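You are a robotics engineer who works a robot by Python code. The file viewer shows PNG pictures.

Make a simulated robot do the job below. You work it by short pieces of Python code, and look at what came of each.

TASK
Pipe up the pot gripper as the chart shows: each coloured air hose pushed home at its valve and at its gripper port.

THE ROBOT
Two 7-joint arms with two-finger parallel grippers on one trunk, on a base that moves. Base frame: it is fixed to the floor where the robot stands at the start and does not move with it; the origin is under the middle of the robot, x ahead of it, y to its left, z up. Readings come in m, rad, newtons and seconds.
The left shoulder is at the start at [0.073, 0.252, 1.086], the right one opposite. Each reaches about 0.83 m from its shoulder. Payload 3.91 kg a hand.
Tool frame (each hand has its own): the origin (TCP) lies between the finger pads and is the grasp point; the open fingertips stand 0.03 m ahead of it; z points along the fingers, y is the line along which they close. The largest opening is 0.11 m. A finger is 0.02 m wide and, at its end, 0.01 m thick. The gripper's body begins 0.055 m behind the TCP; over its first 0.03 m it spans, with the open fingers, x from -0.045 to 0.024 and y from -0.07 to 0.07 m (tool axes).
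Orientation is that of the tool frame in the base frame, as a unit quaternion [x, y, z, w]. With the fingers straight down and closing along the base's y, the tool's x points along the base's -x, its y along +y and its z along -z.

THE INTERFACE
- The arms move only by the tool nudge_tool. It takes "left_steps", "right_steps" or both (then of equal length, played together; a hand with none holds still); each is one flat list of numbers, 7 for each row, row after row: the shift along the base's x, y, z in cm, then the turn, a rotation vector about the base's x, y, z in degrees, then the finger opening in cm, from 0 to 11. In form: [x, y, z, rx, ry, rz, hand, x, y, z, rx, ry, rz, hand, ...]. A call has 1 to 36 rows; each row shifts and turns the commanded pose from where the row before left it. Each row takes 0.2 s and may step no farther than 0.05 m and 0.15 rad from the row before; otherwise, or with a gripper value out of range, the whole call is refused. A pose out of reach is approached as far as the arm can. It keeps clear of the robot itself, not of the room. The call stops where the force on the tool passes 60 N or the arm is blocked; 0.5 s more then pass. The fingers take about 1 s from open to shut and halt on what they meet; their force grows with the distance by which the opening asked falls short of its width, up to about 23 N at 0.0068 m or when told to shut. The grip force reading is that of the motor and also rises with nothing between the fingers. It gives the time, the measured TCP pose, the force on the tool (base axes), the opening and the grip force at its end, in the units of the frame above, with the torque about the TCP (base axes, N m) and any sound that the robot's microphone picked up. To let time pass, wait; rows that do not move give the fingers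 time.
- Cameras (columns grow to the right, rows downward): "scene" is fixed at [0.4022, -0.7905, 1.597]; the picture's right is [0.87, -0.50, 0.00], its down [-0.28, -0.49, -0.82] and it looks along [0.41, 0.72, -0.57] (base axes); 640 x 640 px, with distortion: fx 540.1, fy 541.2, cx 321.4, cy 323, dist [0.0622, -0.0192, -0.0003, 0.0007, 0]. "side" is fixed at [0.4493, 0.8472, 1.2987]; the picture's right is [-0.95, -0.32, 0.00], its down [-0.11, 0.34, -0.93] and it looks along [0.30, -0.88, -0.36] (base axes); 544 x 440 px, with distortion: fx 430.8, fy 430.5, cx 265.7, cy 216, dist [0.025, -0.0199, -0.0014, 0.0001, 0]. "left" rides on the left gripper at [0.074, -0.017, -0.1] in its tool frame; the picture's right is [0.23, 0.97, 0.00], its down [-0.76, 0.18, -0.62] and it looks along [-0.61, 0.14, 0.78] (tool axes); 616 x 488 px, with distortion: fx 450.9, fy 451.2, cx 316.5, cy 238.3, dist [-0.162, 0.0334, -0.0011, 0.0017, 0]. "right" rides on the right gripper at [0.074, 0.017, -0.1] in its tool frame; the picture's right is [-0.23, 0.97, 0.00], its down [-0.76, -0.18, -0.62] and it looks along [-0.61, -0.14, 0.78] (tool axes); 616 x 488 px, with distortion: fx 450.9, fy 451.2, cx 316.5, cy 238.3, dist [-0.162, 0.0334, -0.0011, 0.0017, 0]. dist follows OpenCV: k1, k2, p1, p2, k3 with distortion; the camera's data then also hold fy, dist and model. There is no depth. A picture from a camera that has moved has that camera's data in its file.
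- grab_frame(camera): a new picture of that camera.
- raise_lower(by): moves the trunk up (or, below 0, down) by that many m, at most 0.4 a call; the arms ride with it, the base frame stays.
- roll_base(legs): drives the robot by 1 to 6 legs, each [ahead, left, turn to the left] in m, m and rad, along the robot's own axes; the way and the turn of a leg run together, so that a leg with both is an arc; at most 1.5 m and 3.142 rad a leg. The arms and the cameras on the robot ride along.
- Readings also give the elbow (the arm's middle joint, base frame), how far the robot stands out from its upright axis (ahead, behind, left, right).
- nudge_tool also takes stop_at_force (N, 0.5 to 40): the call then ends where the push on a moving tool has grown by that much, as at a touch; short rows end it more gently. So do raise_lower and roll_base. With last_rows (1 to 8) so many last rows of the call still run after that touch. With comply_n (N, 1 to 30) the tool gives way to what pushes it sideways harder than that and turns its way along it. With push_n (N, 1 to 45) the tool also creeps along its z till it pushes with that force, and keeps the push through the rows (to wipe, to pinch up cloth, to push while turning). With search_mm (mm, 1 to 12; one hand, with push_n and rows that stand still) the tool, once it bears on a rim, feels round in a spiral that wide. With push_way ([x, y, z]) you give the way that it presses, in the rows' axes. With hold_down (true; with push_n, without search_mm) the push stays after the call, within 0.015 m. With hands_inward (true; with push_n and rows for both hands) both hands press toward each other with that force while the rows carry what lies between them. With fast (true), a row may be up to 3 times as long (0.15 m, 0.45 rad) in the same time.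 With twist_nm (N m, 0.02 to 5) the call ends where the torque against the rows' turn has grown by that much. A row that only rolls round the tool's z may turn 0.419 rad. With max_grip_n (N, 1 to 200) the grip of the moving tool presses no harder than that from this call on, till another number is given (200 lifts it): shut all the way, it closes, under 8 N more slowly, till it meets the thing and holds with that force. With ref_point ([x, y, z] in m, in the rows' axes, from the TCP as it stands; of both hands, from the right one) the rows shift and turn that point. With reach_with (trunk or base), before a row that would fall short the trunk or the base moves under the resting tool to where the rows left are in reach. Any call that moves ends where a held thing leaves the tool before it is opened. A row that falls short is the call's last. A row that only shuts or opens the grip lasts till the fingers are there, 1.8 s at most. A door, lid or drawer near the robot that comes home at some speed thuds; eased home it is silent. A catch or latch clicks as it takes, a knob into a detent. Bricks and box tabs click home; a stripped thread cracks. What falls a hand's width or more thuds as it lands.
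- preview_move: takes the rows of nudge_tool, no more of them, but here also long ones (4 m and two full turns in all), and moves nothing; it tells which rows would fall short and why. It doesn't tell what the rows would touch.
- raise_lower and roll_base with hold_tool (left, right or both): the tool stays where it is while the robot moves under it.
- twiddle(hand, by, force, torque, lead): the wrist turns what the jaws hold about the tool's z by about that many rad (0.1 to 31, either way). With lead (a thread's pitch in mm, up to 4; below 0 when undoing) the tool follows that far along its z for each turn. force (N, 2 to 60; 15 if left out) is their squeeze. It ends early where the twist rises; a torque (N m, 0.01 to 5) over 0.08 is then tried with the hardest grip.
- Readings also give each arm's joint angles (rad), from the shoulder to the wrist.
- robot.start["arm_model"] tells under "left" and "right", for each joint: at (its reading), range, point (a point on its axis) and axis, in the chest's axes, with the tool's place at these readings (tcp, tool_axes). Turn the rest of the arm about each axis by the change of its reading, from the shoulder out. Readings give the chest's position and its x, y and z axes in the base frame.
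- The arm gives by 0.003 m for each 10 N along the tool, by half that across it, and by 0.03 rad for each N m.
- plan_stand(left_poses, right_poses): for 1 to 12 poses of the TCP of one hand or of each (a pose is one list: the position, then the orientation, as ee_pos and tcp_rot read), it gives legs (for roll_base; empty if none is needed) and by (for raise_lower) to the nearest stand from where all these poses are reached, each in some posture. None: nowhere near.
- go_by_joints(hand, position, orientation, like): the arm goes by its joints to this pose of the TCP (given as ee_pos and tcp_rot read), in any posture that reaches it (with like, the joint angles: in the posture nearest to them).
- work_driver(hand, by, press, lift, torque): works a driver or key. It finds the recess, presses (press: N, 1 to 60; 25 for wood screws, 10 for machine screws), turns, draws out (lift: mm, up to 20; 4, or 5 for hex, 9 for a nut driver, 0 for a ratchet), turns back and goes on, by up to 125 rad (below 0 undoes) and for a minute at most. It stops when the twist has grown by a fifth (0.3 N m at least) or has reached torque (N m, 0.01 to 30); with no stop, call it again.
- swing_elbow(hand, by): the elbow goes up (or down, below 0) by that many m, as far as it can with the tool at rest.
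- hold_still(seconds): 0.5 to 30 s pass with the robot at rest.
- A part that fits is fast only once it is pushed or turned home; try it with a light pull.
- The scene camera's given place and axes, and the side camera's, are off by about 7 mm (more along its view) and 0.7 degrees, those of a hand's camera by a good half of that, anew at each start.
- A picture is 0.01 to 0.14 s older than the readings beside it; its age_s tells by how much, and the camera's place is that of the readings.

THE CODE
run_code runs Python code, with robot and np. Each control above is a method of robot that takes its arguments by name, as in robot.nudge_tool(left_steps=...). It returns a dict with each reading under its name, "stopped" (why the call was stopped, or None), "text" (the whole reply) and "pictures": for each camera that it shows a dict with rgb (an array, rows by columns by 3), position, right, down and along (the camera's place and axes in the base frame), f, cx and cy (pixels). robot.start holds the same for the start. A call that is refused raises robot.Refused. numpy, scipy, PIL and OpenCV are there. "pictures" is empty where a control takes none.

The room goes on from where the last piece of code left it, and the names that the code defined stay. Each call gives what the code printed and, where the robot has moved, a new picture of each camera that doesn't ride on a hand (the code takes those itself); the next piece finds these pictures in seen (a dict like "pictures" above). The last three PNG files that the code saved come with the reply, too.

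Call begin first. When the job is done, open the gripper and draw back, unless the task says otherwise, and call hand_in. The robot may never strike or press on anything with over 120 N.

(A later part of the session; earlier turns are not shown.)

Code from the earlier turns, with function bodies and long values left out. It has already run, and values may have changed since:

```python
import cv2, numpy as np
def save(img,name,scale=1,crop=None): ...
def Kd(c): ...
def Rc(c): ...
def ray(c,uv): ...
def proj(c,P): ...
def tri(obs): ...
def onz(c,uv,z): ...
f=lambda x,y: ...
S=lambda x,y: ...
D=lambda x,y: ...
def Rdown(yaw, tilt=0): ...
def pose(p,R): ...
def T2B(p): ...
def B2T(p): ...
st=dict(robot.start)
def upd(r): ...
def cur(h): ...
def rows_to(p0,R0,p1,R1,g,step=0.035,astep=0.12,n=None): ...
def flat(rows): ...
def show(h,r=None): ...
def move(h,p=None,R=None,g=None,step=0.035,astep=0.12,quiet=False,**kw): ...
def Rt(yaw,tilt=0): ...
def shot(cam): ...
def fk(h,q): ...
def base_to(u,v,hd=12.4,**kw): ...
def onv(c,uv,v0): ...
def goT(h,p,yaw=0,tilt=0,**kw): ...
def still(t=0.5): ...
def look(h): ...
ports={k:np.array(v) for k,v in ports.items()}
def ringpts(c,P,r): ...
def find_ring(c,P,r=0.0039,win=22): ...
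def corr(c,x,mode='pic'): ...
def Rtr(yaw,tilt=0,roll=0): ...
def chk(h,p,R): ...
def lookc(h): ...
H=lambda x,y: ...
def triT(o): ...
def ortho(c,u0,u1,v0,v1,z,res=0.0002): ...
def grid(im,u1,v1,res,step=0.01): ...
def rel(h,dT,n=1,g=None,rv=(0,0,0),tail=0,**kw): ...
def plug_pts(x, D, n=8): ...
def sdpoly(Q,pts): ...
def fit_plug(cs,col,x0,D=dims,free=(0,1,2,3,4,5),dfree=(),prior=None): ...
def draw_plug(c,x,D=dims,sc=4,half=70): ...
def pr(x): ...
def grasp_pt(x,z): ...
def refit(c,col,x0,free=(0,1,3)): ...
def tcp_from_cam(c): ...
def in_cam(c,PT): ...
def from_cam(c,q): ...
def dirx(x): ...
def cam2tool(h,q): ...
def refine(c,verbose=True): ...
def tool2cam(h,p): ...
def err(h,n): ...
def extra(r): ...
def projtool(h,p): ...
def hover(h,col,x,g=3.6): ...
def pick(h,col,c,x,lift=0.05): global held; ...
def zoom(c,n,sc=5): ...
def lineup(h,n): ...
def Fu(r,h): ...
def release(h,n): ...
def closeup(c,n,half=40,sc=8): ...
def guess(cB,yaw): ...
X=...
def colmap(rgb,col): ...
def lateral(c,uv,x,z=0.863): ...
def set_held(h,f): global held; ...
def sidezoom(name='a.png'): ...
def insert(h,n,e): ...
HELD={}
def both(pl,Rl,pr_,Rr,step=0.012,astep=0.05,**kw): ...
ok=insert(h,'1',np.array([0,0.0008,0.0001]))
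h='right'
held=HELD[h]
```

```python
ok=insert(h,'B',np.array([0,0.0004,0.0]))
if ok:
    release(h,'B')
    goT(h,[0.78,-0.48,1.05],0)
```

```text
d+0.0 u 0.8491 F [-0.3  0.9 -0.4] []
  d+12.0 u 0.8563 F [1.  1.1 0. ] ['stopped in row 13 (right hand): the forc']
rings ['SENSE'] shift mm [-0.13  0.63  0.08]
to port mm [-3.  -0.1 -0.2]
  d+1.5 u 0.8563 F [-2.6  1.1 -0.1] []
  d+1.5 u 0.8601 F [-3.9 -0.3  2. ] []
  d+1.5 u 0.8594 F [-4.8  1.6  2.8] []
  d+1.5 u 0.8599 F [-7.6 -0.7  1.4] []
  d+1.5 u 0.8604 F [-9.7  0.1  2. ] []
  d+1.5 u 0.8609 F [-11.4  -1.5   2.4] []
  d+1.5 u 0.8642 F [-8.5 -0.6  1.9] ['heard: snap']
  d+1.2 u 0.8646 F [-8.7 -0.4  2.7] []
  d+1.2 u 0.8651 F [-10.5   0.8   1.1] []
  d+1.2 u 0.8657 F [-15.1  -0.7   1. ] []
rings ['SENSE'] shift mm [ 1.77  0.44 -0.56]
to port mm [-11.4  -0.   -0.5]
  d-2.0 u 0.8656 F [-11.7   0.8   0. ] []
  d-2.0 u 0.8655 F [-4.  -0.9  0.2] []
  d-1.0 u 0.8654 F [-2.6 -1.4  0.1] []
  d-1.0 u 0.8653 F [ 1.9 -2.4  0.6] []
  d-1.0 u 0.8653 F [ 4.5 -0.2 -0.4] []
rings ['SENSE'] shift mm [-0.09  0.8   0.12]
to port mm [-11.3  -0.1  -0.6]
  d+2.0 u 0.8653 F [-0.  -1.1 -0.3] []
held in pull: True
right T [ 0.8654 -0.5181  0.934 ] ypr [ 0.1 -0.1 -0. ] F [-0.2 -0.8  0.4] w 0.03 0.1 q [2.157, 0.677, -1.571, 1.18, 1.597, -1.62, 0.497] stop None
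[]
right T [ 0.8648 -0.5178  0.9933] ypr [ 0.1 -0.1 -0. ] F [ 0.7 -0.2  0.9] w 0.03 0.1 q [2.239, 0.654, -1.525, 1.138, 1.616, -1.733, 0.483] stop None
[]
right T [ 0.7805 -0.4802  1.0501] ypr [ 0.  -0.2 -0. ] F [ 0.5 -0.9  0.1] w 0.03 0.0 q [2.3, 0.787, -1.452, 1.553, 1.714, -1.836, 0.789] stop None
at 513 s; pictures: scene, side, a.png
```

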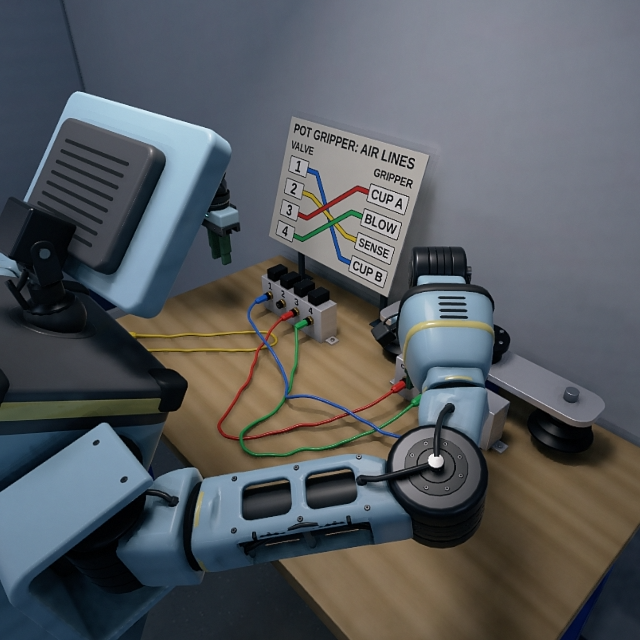

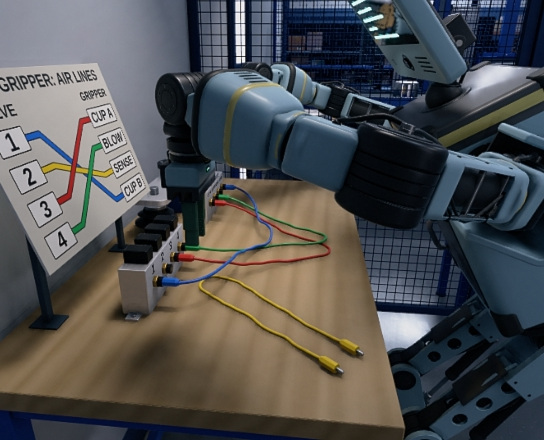

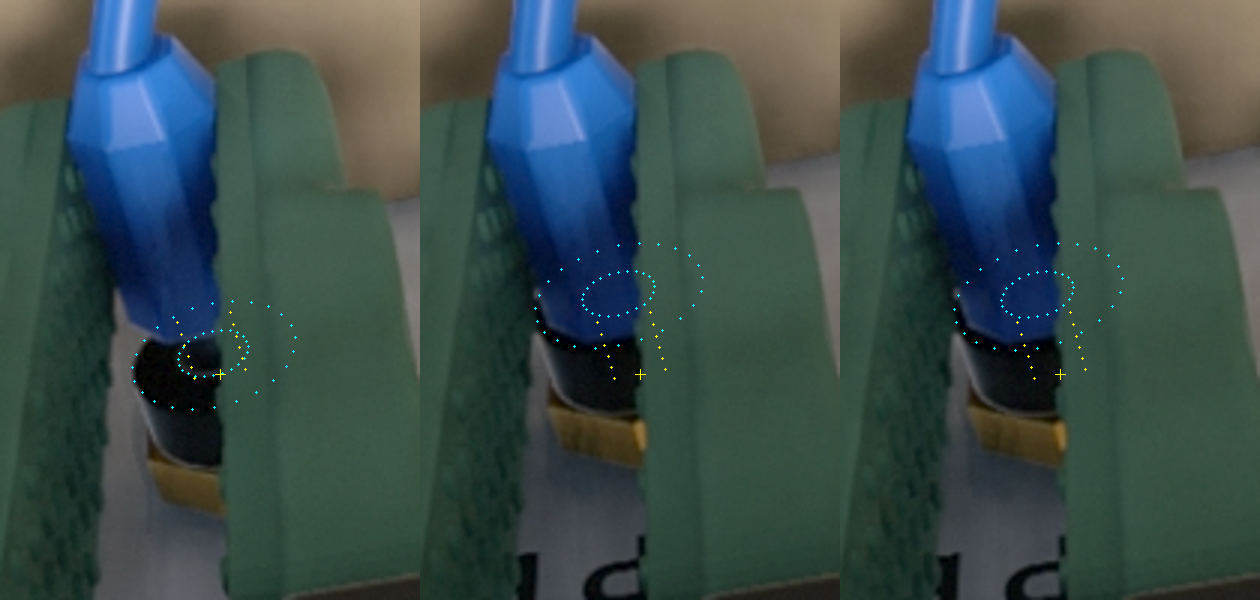

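```python
goT('left',[0.78,0.02,1.03],0,g=11)
goT('right',[0.78,-0.47,1.03],0,g=11)
cL,cR=lookc('left'),lookc('right')
save(np.hstack([grid(ortho(cL,0.72,0.92,-0.08,0.12,0.905,0.0003),0.92,0.12,0.0003,0.02),grid(ortho(cR,0.72,0.92,-0.57,-0.37,0.905,0.0003),0.92,-0.37,0.0003,0.02)]),'a.png')
goT('left',[0.64,0.10,1.07],20,g=3.2)
goT('right',[0.66,-0.47,1.07],40,g=3.2)
r=base_to(0.18,0.02,32.4)
show('left');show('right')
print(chk('right',T2B(grasp_pt(X['yellowN'],0.89)),Rt(136)))
print(chk('left',T2B(grasp_pt(X['yellowF'],0.89)),Rt(136)))
```

```text
left T [0.7789 0.0175 1.0319] ypr [-0.1 -0.1 -0. ] F [0.2 0.4 0. ] w 0.1098 0.1 q [2.433, 0.693, -1.658, 1.585, -1.314, 1.691, -2.244] stop None
right T [ 0.7802 -0.4701  1.0293] ypr [-0.3  0.2  0.1] F [-0.  -0.1  0.3] w 0.11 0.1 q [2.279, 0.78, -1.442, 1.576, 1.707, -1.82, 0.824] stop None
left T [0.6409 0.1021 1.0691] ypr [20.1 -0.   0.1] F [-0.5 -0.7 -0.3] w 0.0319 0.2 q [2.597, 1.115, -1.597, 2.072, -1.173, 1.827, -1.782] stop None
right T [ 0.6598 -0.4712  1.0706] ypr [39.8  0.3 -0. ] F [ 0.1 -0.3  0.2] w 0.032 0.0 q [2.37, 0.979, -1.367, 2.011, 1.904, -1.89, 0.401] stop None
base T [0.1792 0.0175 0.    ] 31.97104496829994 None
left T [0.4615 0.4435 1.0689] ypr [39.8  0.2  0.2] F [-0.2  0.  -0.4] w 0.0319 0.1 q [2.585, 1.117, -1.604, 2.075, -1.18, 1.819, -1.785] stop None
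right T [ 0.6745 -0.0877  1.0703] ypr [59.6  0.1 -0.1] F [ 0.3 -0.2  0.6] w 0.032 0.0 q [2.37, 0.979, -1.367, 2.011, 1.904, -1.888, 0.403] stop None
every row is in reach
every row is in reach
at 522 s; pictures: scene, side, a.png
```

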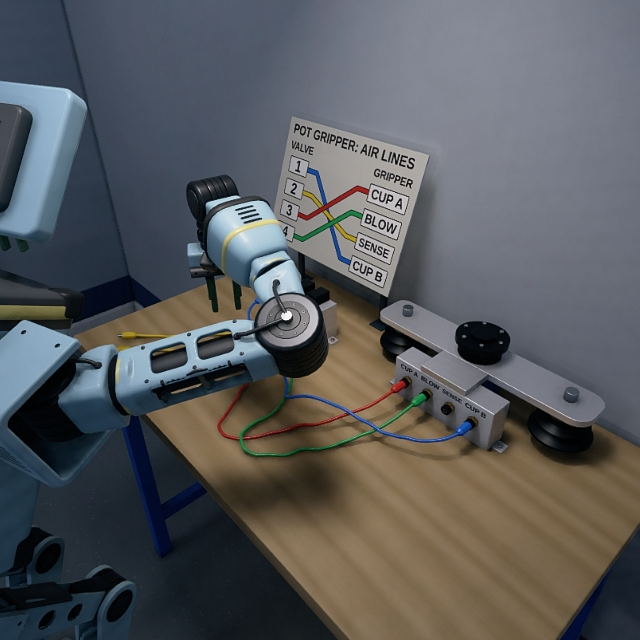

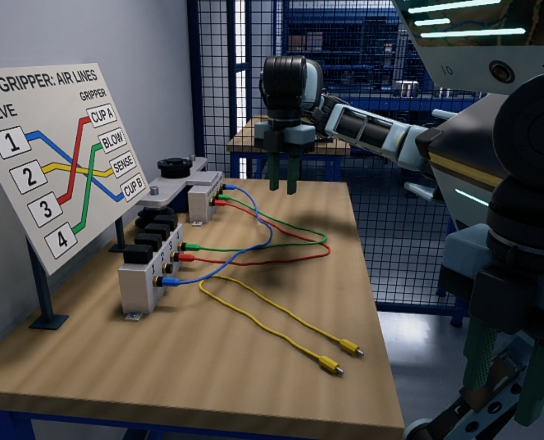

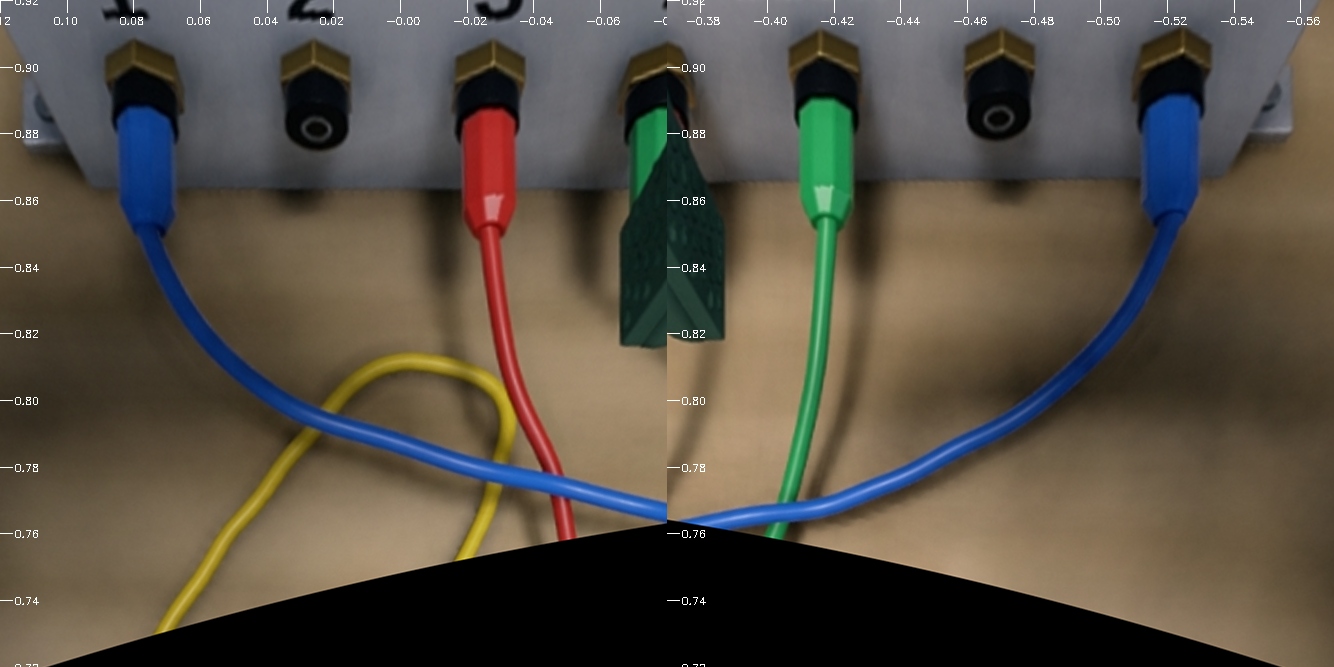

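```python
h='left'
goT(h,[0.575,0.215,1.0],136,g=3.2)
c,x=hover(h,'yellow',X['yellowF'],g=3.2)
```

```text
left T [0.575  0.2159 0.9998] ypr [136.2  -0.2   0.1] F [0.1 0.7 0.1] w 0.0319 0.0 q [2.552, 0.379, -1.798, 1.873, -1.178, 1.408, 0.304] stop None
left T [0.5774 0.2092 0.9498] ypr [136.2  -0.3   0.1] F [-0.  -0.1 -0.3] w 0.0319 0.0 q [2.487, 0.346, -1.864, 1.895, -1.262, 1.319, 0.346] stop None
[  0.5687   0.2157   0.868  139.5      0.       0.    ] 0.23947420736647748
left T [0.5787 0.2081 0.9124] ypr [139.4   0.3   0.2] F [ 0.1  0.5 -0.2] w 0.0319 0.0 q [2.426, 0.332, -1.911, 1.901, -1.34, 1.257, 0.428] stop None
[  0.5682   0.2149   0.868  140.       0.       0.    ] 0.3077929974504824
at 529 s; pictures: scene, side, a.png, h.png
```

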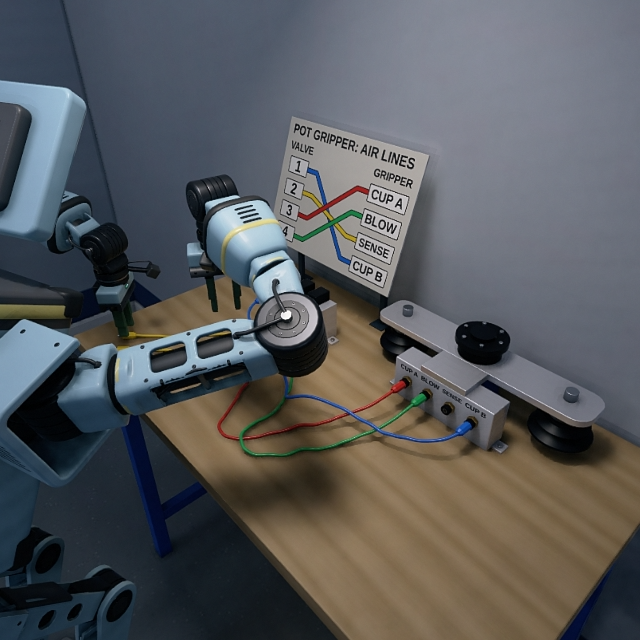

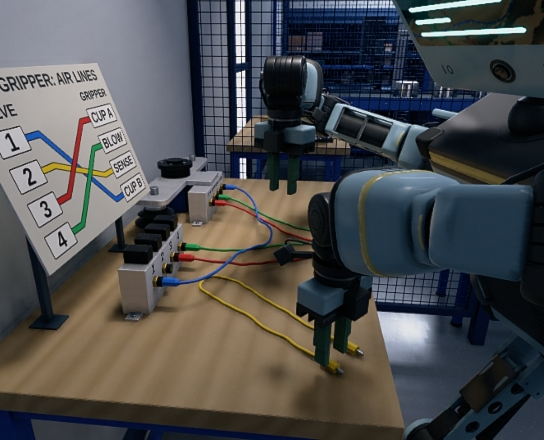

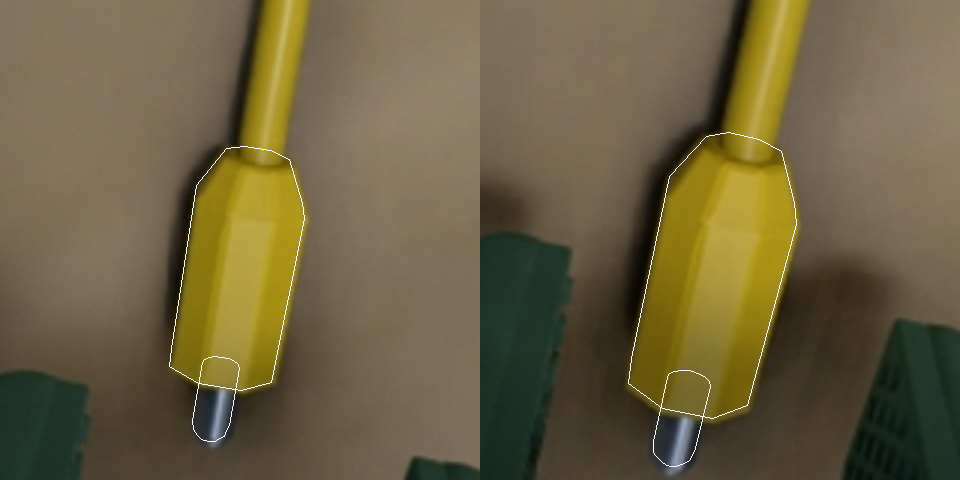

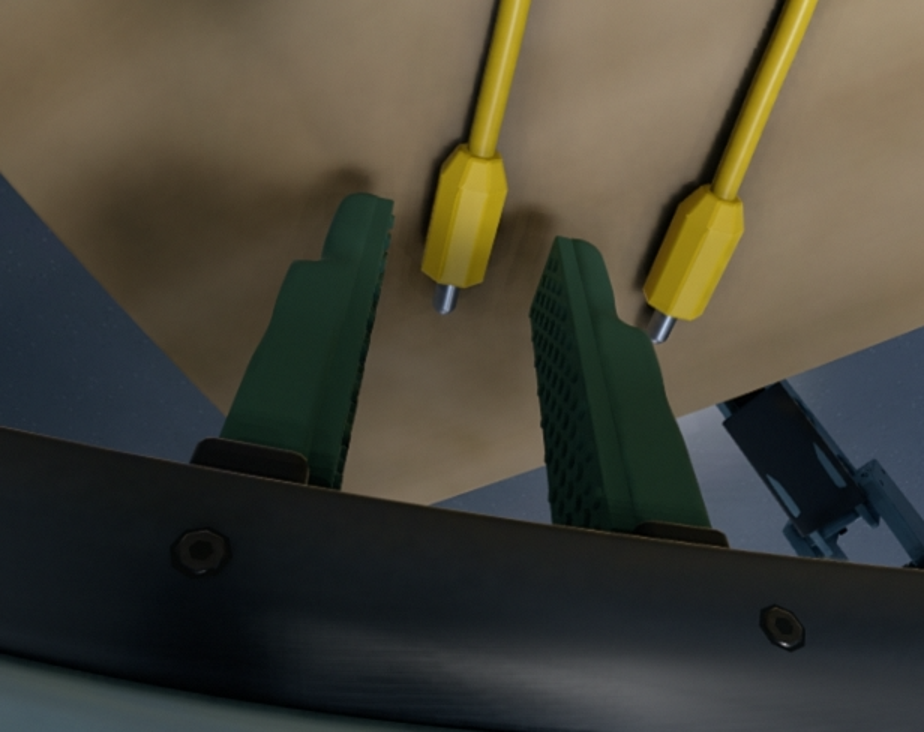

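```python
out=pick(h,'yellow',c,x,lift=0.03)
set_held(h,held['f']);HELD[h]=held
goT(h,[0.66,0.255,0.93],120,step=0.012,astep=0.05)
goT(h,[0.745,0.285,0.935],100,step=0.012,astep=0.05)
still(1)
print('N now',B2T(onz(shot('side'),(349,347),0.859)))
sidezoom('b.png')
```

```text
left T [0.5806 0.2066 0.896 ] ypr [139.8   0.3  -0.4] F [-0.8  0.2 -0.2] w 0.0319 0.1 q [2.398, 0.316, -1.934, 1.897, -1.382, 1.234, 0.452] stop None
left T [0.5806 0.2051 0.8907] ypr [139.8   0.3  -0.4] F [0.1 0.6 0.2] w 0.0321 0.1 q [2.4, 0.309, -1.95, 1.897, -1.384, 1.216, 0.456] stop stopped in row 7 (left hand): the force on the tool changed by as much as was asked; the commanded pose now lies on the row's line, as far along as the tool got
left T [0.5793 0.2047 0.8913] ypr [139.8   0.3  -0.4] F [-0.   0.3 -0.5] w 0.032 0.1 q [2.402, 0.309, -1.95, 1.897, -1.382, 1.216, 0.456] stop None
pre-close [  0.5696   0.2152   0.868  140.7      0.       0.    ] 0.3053243978982692 face in tool [-0.0138  0.0004  0.0232]
left T [0.5793 0.2048 0.8914] ypr [139.8   0.3  -0.4] F [-0.2 -0.5 -1.6] w 0.0139 23.2 q [2.402, 0.311, -1.95, 1.897, -1.382, 1.216, 0.456] stop None
left T [0.5803 0.2058 0.923 ] ypr [139.8   0.3  -0.4] F [ 0.4  0.2 -0.7] w 0.0139 23.0 q [2.443, 0.325, -1.904, 1.899, -1.326, 1.267, 0.436] stop None
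[]
held [-0.0137  0.0004  0.023 ]
left T [0.6605 0.2546 0.93  ] ypr [120.3  -0.    0.3] F [0.5 0.5 0.2] w 0.0139 23.5 q [2.379, 0.312, -1.876, 1.555, -1.292, 1.367, -0.213] stop None
left T [0.744  0.2857 0.9327] ypr [100.    0.2   0. ] F [-0.4  0.4 -0.8] w 0.0139 23.1 q [2.285, 0.157, -1.822, 1.065, -1.3, 1.47, -0.867] stop None
N now [0.5496 0.1569 0.859 ]
at 541 s; pictures: scene, side, a.png, b.png
```

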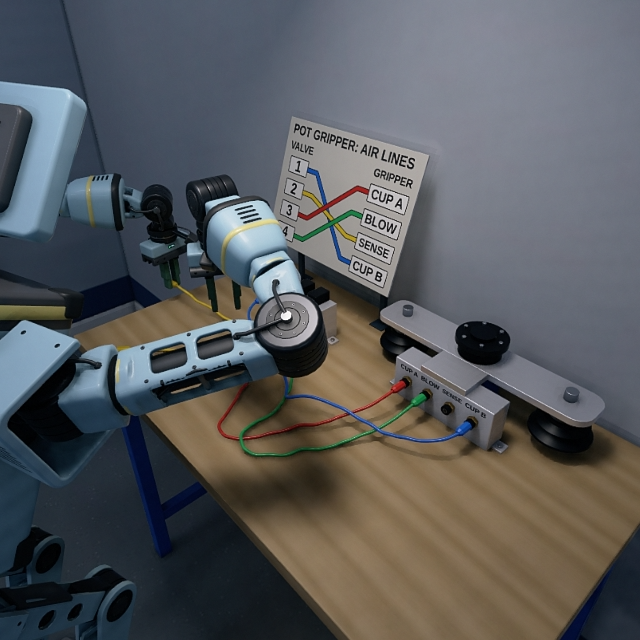

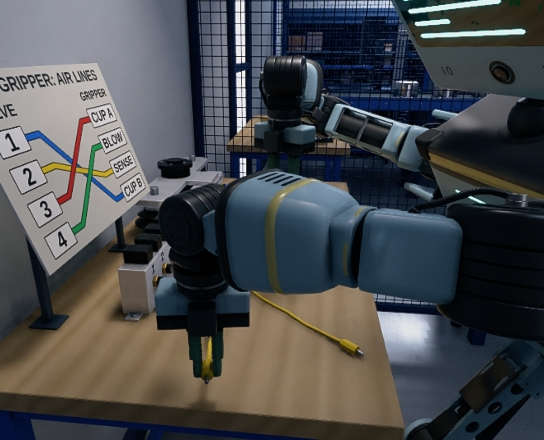

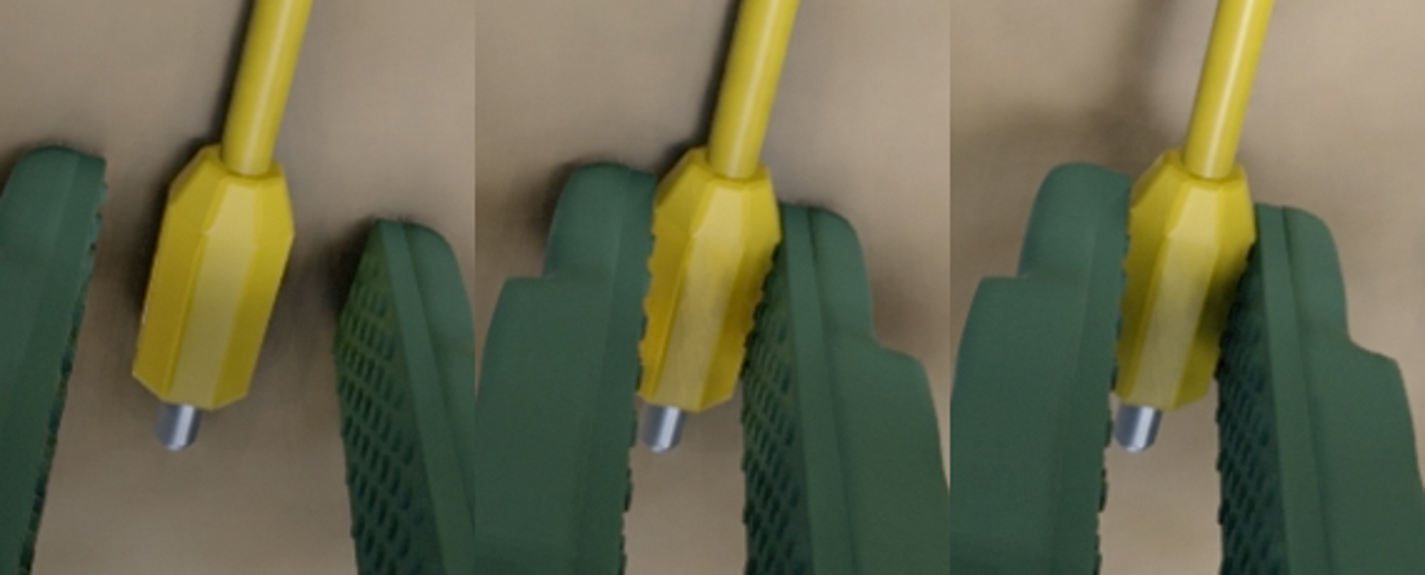

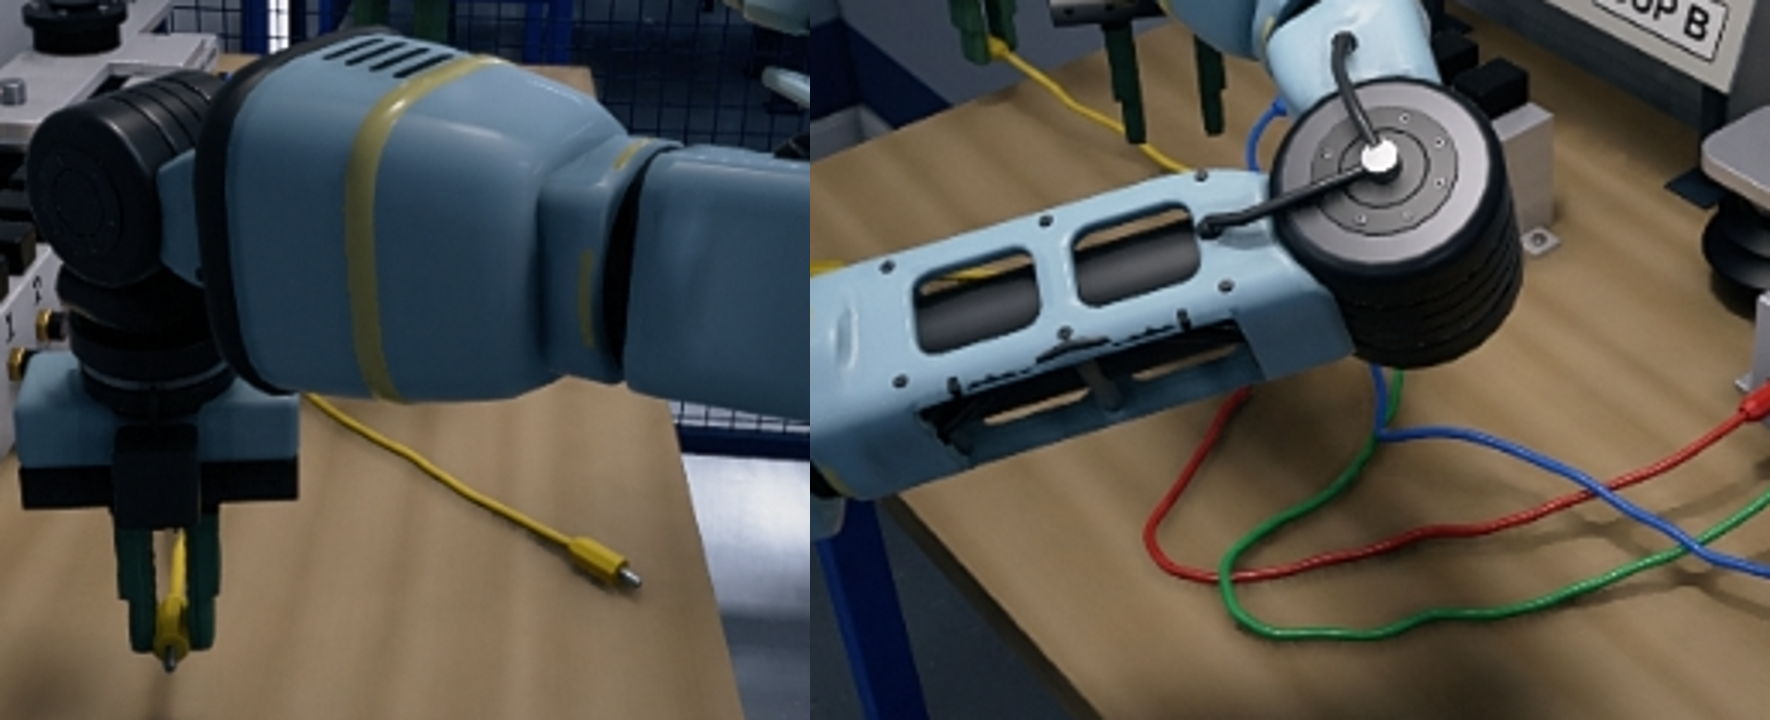

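```python
h='right'
print(chk(h,T2B([0.55,0.15,1.0]),Rt(138)),chk(h,T2B([0.545,0.16,0.89]),Rt(138)))
goT(h,[0.58,0.05,1.02],130,g=3.2,step=0.02)
goT(h,[0.548,0.155,0.98],138,step=0.015)
xx=X['yellowN'].copy();xx[3]=np.radians(139);xx[0]+=0.002;xx[1]-=0.001
c,x=hover(h,'yellow',xx,g=3.2)
```

```text
every row is in reach every row is in reach
right T [0.5812 0.0499 1.0202] ypr [130.2   0.1  -0.1] F [-0.1  0.1  0.3] w 0.032 0.0 q [2.278, 0.579, -1.386, 2.126, 1.85, -1.728, -0.344] stop None
right T [0.5471 0.1532 0.9801] ypr [137.6  -0.   -0.1] F [ 0.7 -0.4  0.1] w 0.032 0.0 q [2.218, 0.248, -1.461, 1.93, 1.73, -1.658, -0.36] stop None
right T [0.5461 0.163  0.9487] ypr [139.   -0.1   0.4] F [ 0.7 -0.6 -0.2] w 0.032 0.1 q [2.157, 0.225, -1.515, 1.913, 1.663, -1.618, -0.389] stop None
[  0.538    0.1719   0.868  142.1      0.       0.    ] 0.27450479327163013
right T [0.5504 0.1633 0.9131] ypr [142.3   0.   -0.4] F [-0.8  0.4  0.5] w 0.032 0.1 q [2.122, 0.23, -1.553, 1.927, 1.592, -1.583, -0.443] stop None
[  0.5391   0.1719   0.868  140.9      0.       0.    ] 0.31718800825802634
at 548 s; pictures: scene, side, a.png, h.png
```

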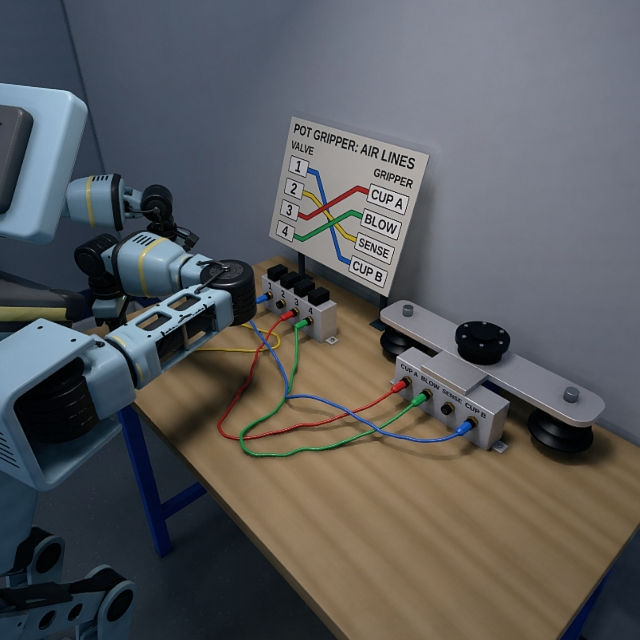

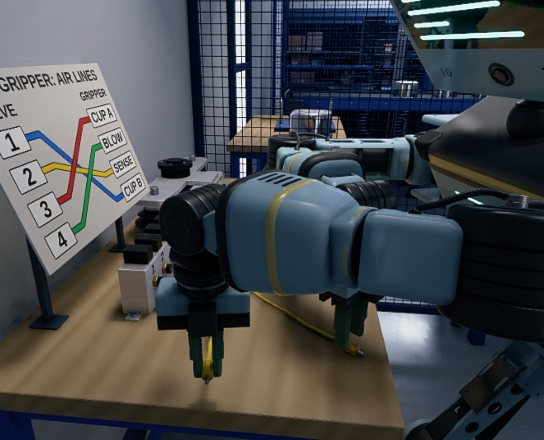

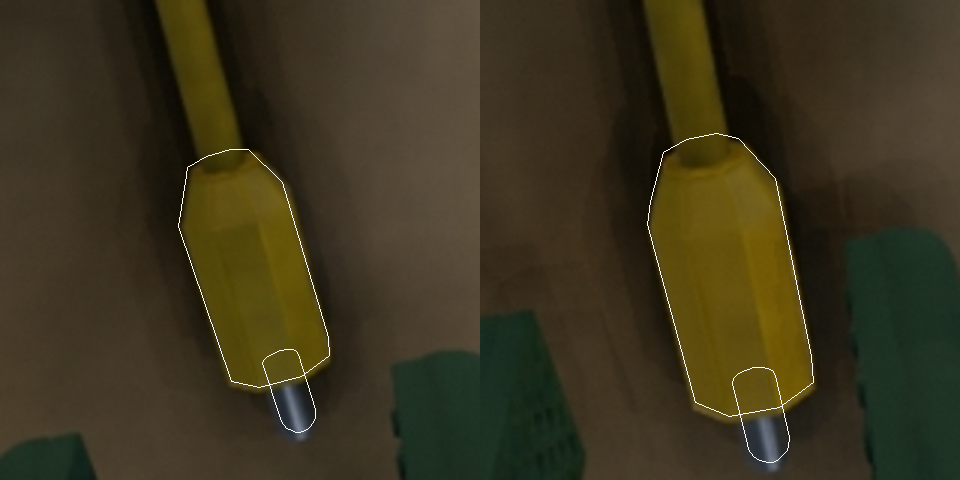

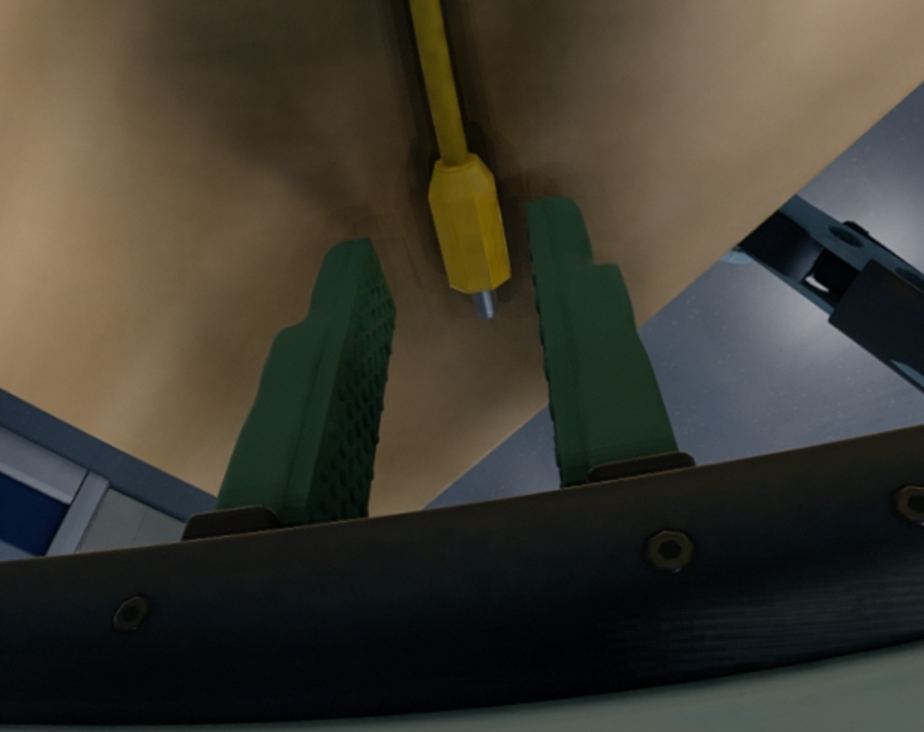

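```python
out=pick(h,'yellow',c,x,lift=0.04)
set_held(h,held['f']);HELD[h]=held
r=both([0.68,0.40,1.05],Rt(85,10),[0.56,0.13,1.05],Rt(125,5))
if r: r=both([0.66,0.39,1.17],Rt(60,22),[0.62,0.06,1.15],Rt(90,15))
still(1)
sidezoom('b.png')
```

```text
right T [0.5471 0.1607 0.8957] ypr [140.8   0.   -0.4] F [ 0.5  0.3 -0.5] w 0.032 0.1 q [2.094, 0.234, -1.578, 1.939, 1.555, -1.564, -0.408] stop None
right T [0.5481 0.1619 0.8898] ypr [140.8   0.   -0.4] F [0.2 1.  0.6] w 0.0319 0.0 q [2.086, 0.234, -1.585, 1.939, 1.543, -1.559, -0.408] stop stopped in row 8 (right hand): the force on the tool changed by as much as was asked; the commanded pose now lies on the row's line, as far along as the tool got
right T [0.5475 0.1627 0.892 ] ypr [140.8   0.   -0.4] F [ 0.5  0.4 -0.5] w 0.032 0.1 q [2.086, 0.234, -1.583, 1.939, 1.545, -1.559, -0.408] stop None
pre-close [  0.5381   0.1714   0.868  140.9      0.       0.    ] 0.31035997669601867 face in tool [-0.0132 -0.0013  0.0229]
right T [0.548  0.1599 0.8922] ypr [140.8   0.   -0.4] F [0.3 0.4 0.1] w 0.0138 23.1 q [2.086, 0.237, -1.583, 1.941, 1.545, -1.559, -0.41] stop None
right T [0.5487 0.1606 0.9318] ypr [140.8   0.   -0.4] F [ 0.3  0.3 -1.2] w 0.0138 23.1 q [2.143, 0.236, -1.513, 1.937, 1.625, -1.616, -0.41] stop None
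[]
held [-0.0135 -0.0014  0.0233]
left T [0.6795 0.3998 1.0502] ypr [ 85.1 -10.2   0.1] F [-0.  -1.  -0.1] w 0.0139 23.3 q [2.539, 0.447, -1.827, 1.333, -1.342, 1.681, -1.168] stop None
right T [0.559  0.1311 1.05  ] ypr [125.3  -5.2   0.3] F [-0.6  0.4 -0.3] w 0.0138 23.4 q [2.314, 0.353, -1.33, 1.92, 1.894, -1.703, -0.213] stop None
[]
left T [0.6603 0.391  1.1689] ypr [ 60.  -22.   -0.1] F [-0.2 -0.2 -0.8] w 0.0139 22.7 q [2.735, 0.445, -1.758, 1.4, -1.417, 1.78, -1.564] stop None
right T [0.622  0.0608 1.1494] ypr [ 89.9 -14.8   0.1] F [-0.1 -0.1 -1. ] w 0.0138 23.2 q [2.435, 0.625, -1.208, 1.876, 1.988, -1.738, 0.164] stop None
[]
at 564 s; pictures: scene, side, a.png, b.png
```

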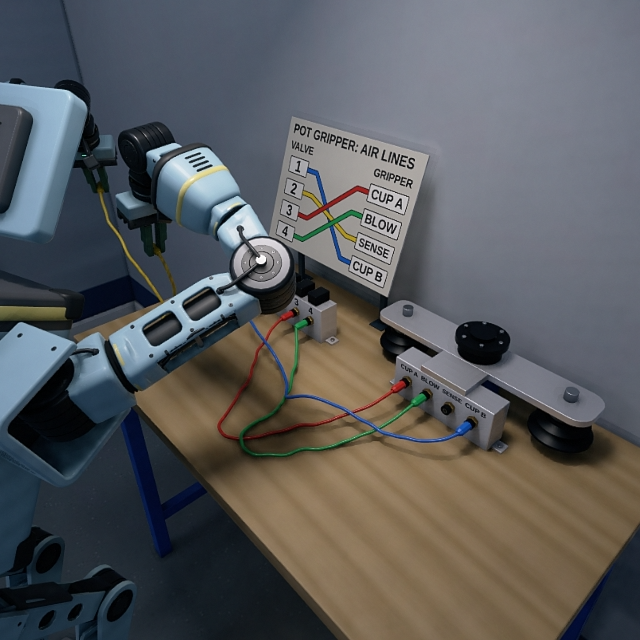

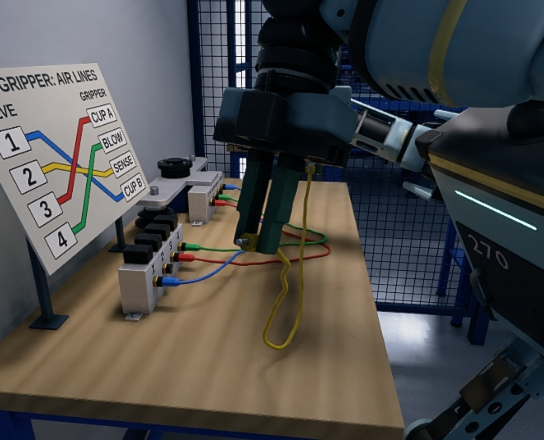

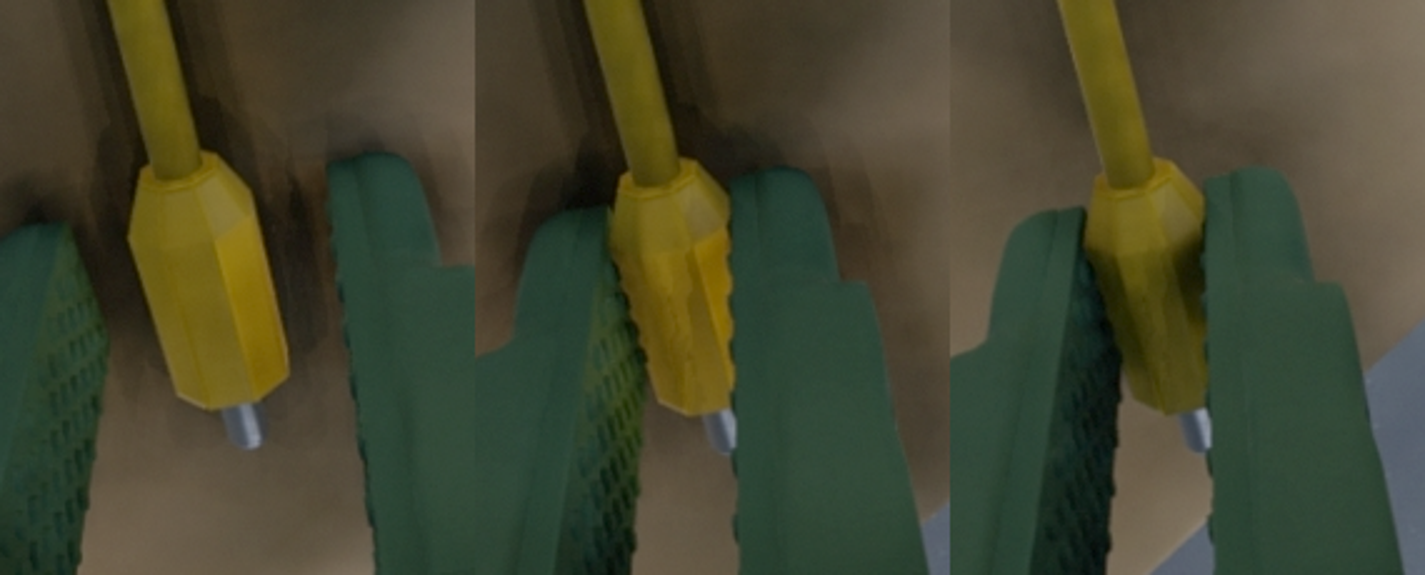

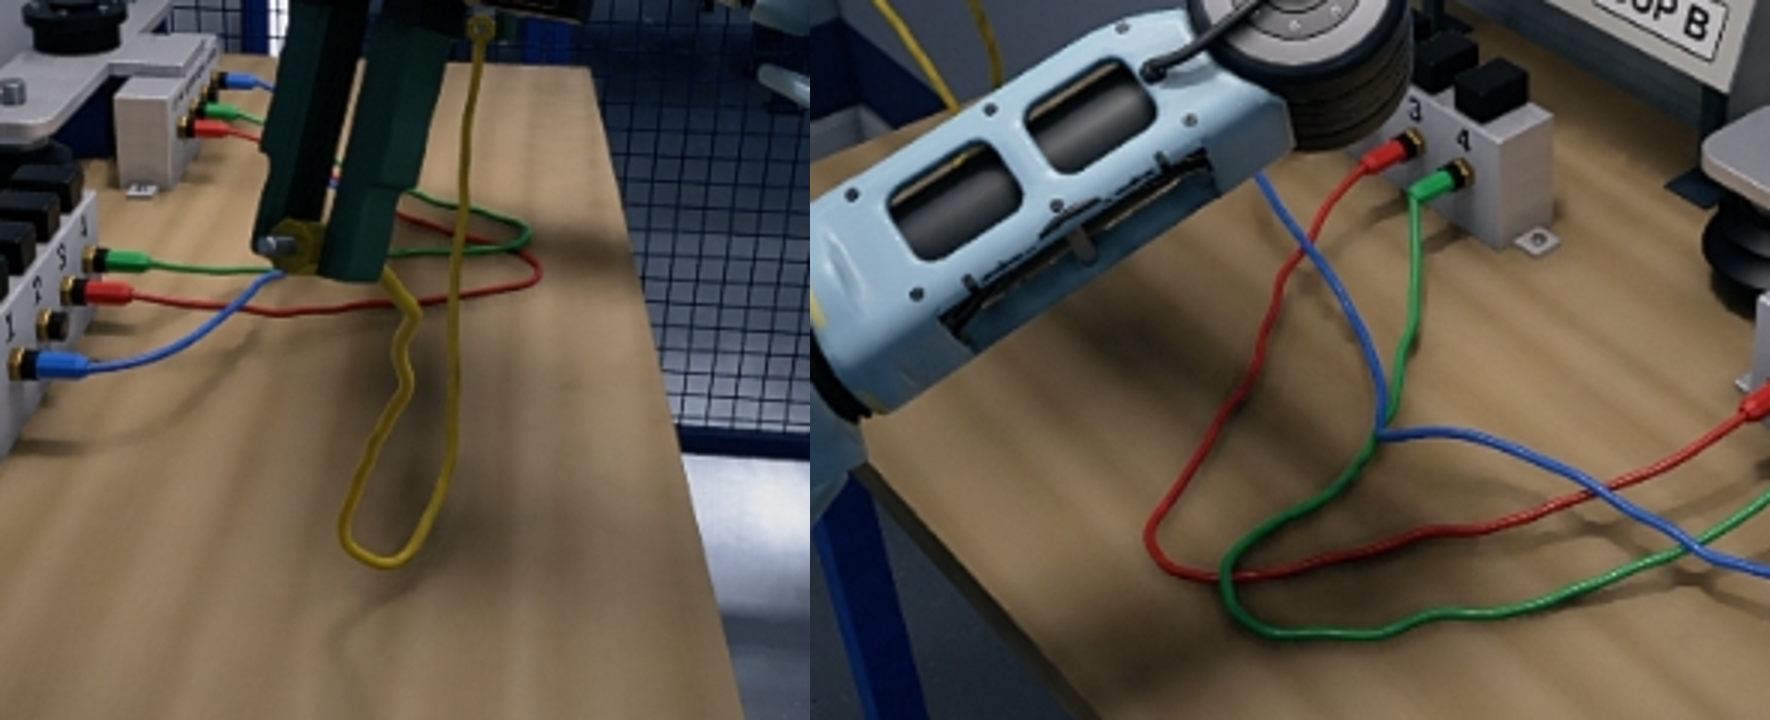

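```python
set_held('right',np.array([-0.0144,0,0.0233]));HELD['right']=held
set_held('left',np.array([-0.0141,0,0.0230]));HELD['left']=held
r=both([0.66,0.33,1.22],Rt(25,28),[0.77,-0.16,1.22],Rt(25,25))
if r:
    x_,y_,h_=st['robot x, y, heading']
    r=upd(robot.roll_base(legs=[[0.0,0.0,float(np.radians(12.4)-h_)]]));print(extra(r))
    r=base_to(0.235,-0.20);print(extra(r))
    r=both([0.80,0.023,1.04],Rt(0,0),[0.79,-0.47,1.04],Rt(0,0))
cL,cR=lookc('left'),lookc('right')
save(np.hstack([cL['rgb'],cR['rgb']]),'h.png',1.3)
```

```text
held [-0.0144 -0.      0.0233]
held [-0.0141 -0.      0.023 ]
left T [0.6611 0.3287 1.22  ] ypr [ 25.1 -27.9   0.1] F [-0.2 -1.  -1. ] w 0.0139 23.4 q [2.786, 0.445, -1.621, 1.482, -1.421, 1.662, -2.023] stop None
right T [ 0.7696 -0.1608  1.2206] ypr [ 24.5 -24.9   0.2] F [0.3 0.1 0.1] w 0.0138 23.2 q [2.623, 1.047, -1.286, 1.67, 1.684, -1.901, 0.579] stop None
[]
[]
base T [ 0.2338 -0.1967  0.    ] 12.3185925953127 None
[]
left T [0.8026 0.0225 1.0393] ypr [-0.1  0.1  0. ] F [-0.7 -0.2  0.1] w 0.0139 23.0 q [2.471, 0.653, -1.705, 1.487, -1.288, 1.688, -2.311] stop None
right T [ 0.7902 -0.4711  1.0378] ypr [ 0.2 -0.2 -0.1] F [0.2 0.5 0.2] w 0.0138 22.9 q [2.323, 0.766, -1.475, 1.545, 1.723, -1.82, 0.801] stop None
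[]
at 579 s; pictures: scene, side, h.png
```

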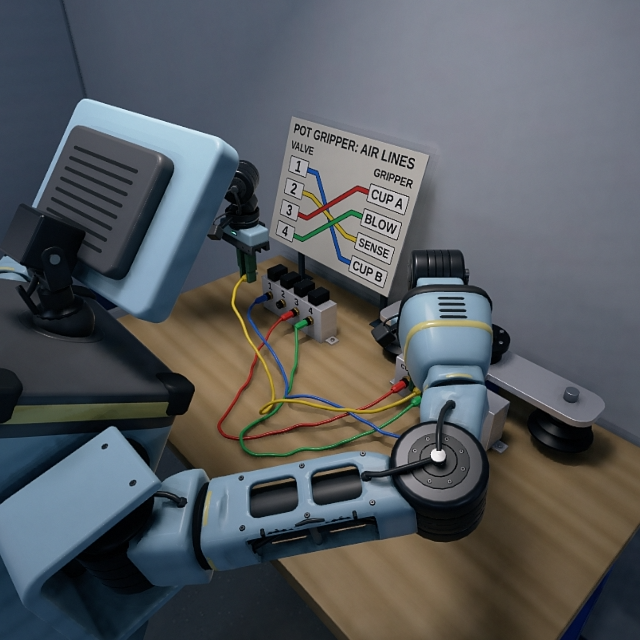

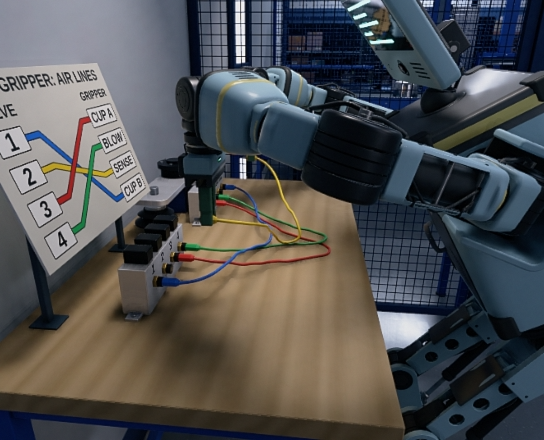

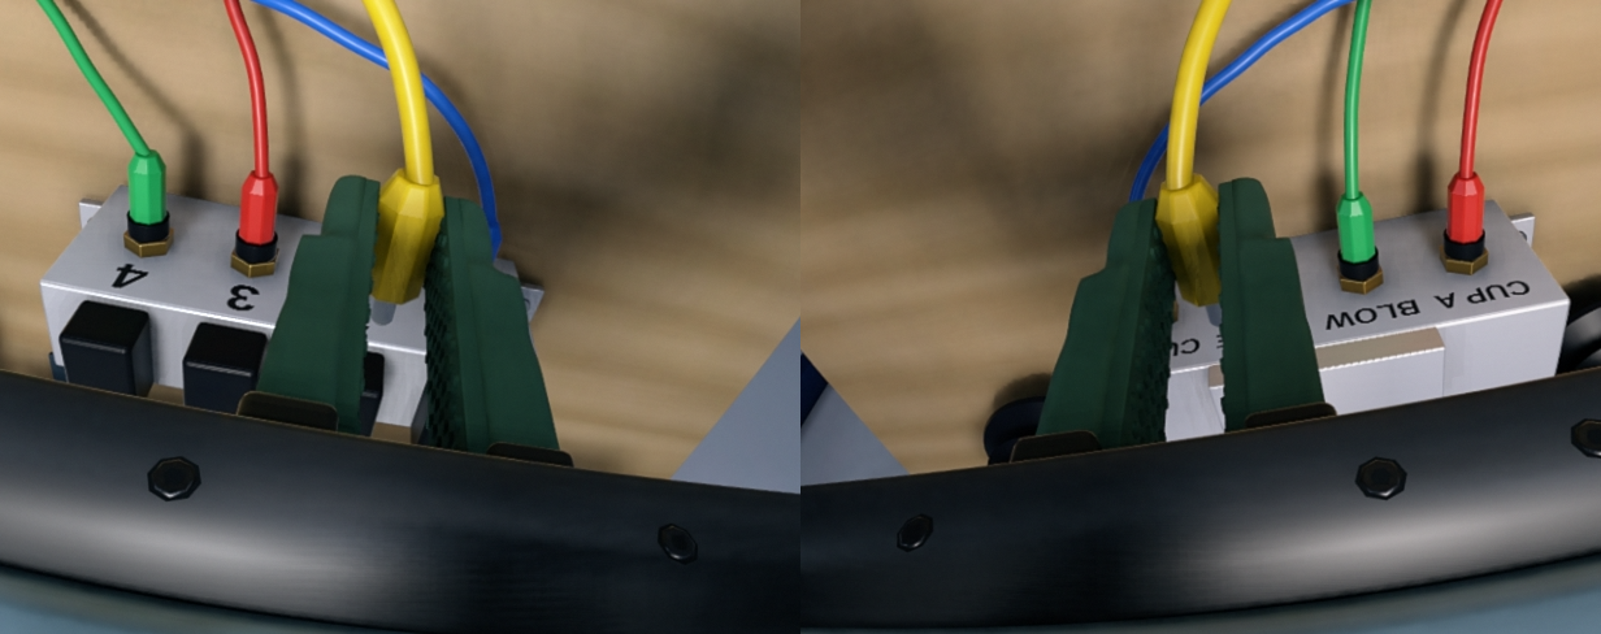

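```python
def lineup2(h,n):
    P=ports[n]
    goT(h,[0.840,P[1],0.97],0,step=0.015)
    goT(h,[0.840,P[1],0.9335],0,step=0.008,stop_at_force=4)
    c0,e=err(h,n)
    rel(h,e-[0.004,0,0],n=3,stop_at_force=5)
    c,e=err(h,n)
    save(np.hstack([zoom(c0,n,4),zoom(c,n,4)]),'a.png');save(c['rgb'],'h.png',1.5)
    return c,e
h='left';held=HELD[h]
c,e=lineup2(h,'2')
```

```text
left T [0.8391 0.0228 0.9707] ypr [-0.2  0.1  0.1] F [ 0.3 -0.2  0.3] w 0.0139 23.1 q [2.368, 0.595, -1.772, 1.37, -1.349, 1.567, -2.391] stop None
left T [0.8402 0.0225 0.9337] ypr [0.3 0.1 0.1] F [ 0.8 -0.3 -0.1] w 0.0139 23.3 q [2.309, 0.6, -1.785, 1.386, -1.389, 1.508, -2.372] stop None
rings [] shift mm [0. 0. 0.]
to port mm [11.6 -2.6  0.3]
left T [0.8474 0.0206 0.9321] ypr [0.3 0.2 0.1] F [ 0.1 -0.  -0.1] w 0.0139 23.1 q [2.302, 0.578, -1.782, 1.344, -1.388, 1.511, -2.391] stop None
rings [] shift mm [0. 0. 0.]
to port mm [ 4.9  0.3 -0.7]
at 585 s; pictures: scene, side, a.png, h.png
```

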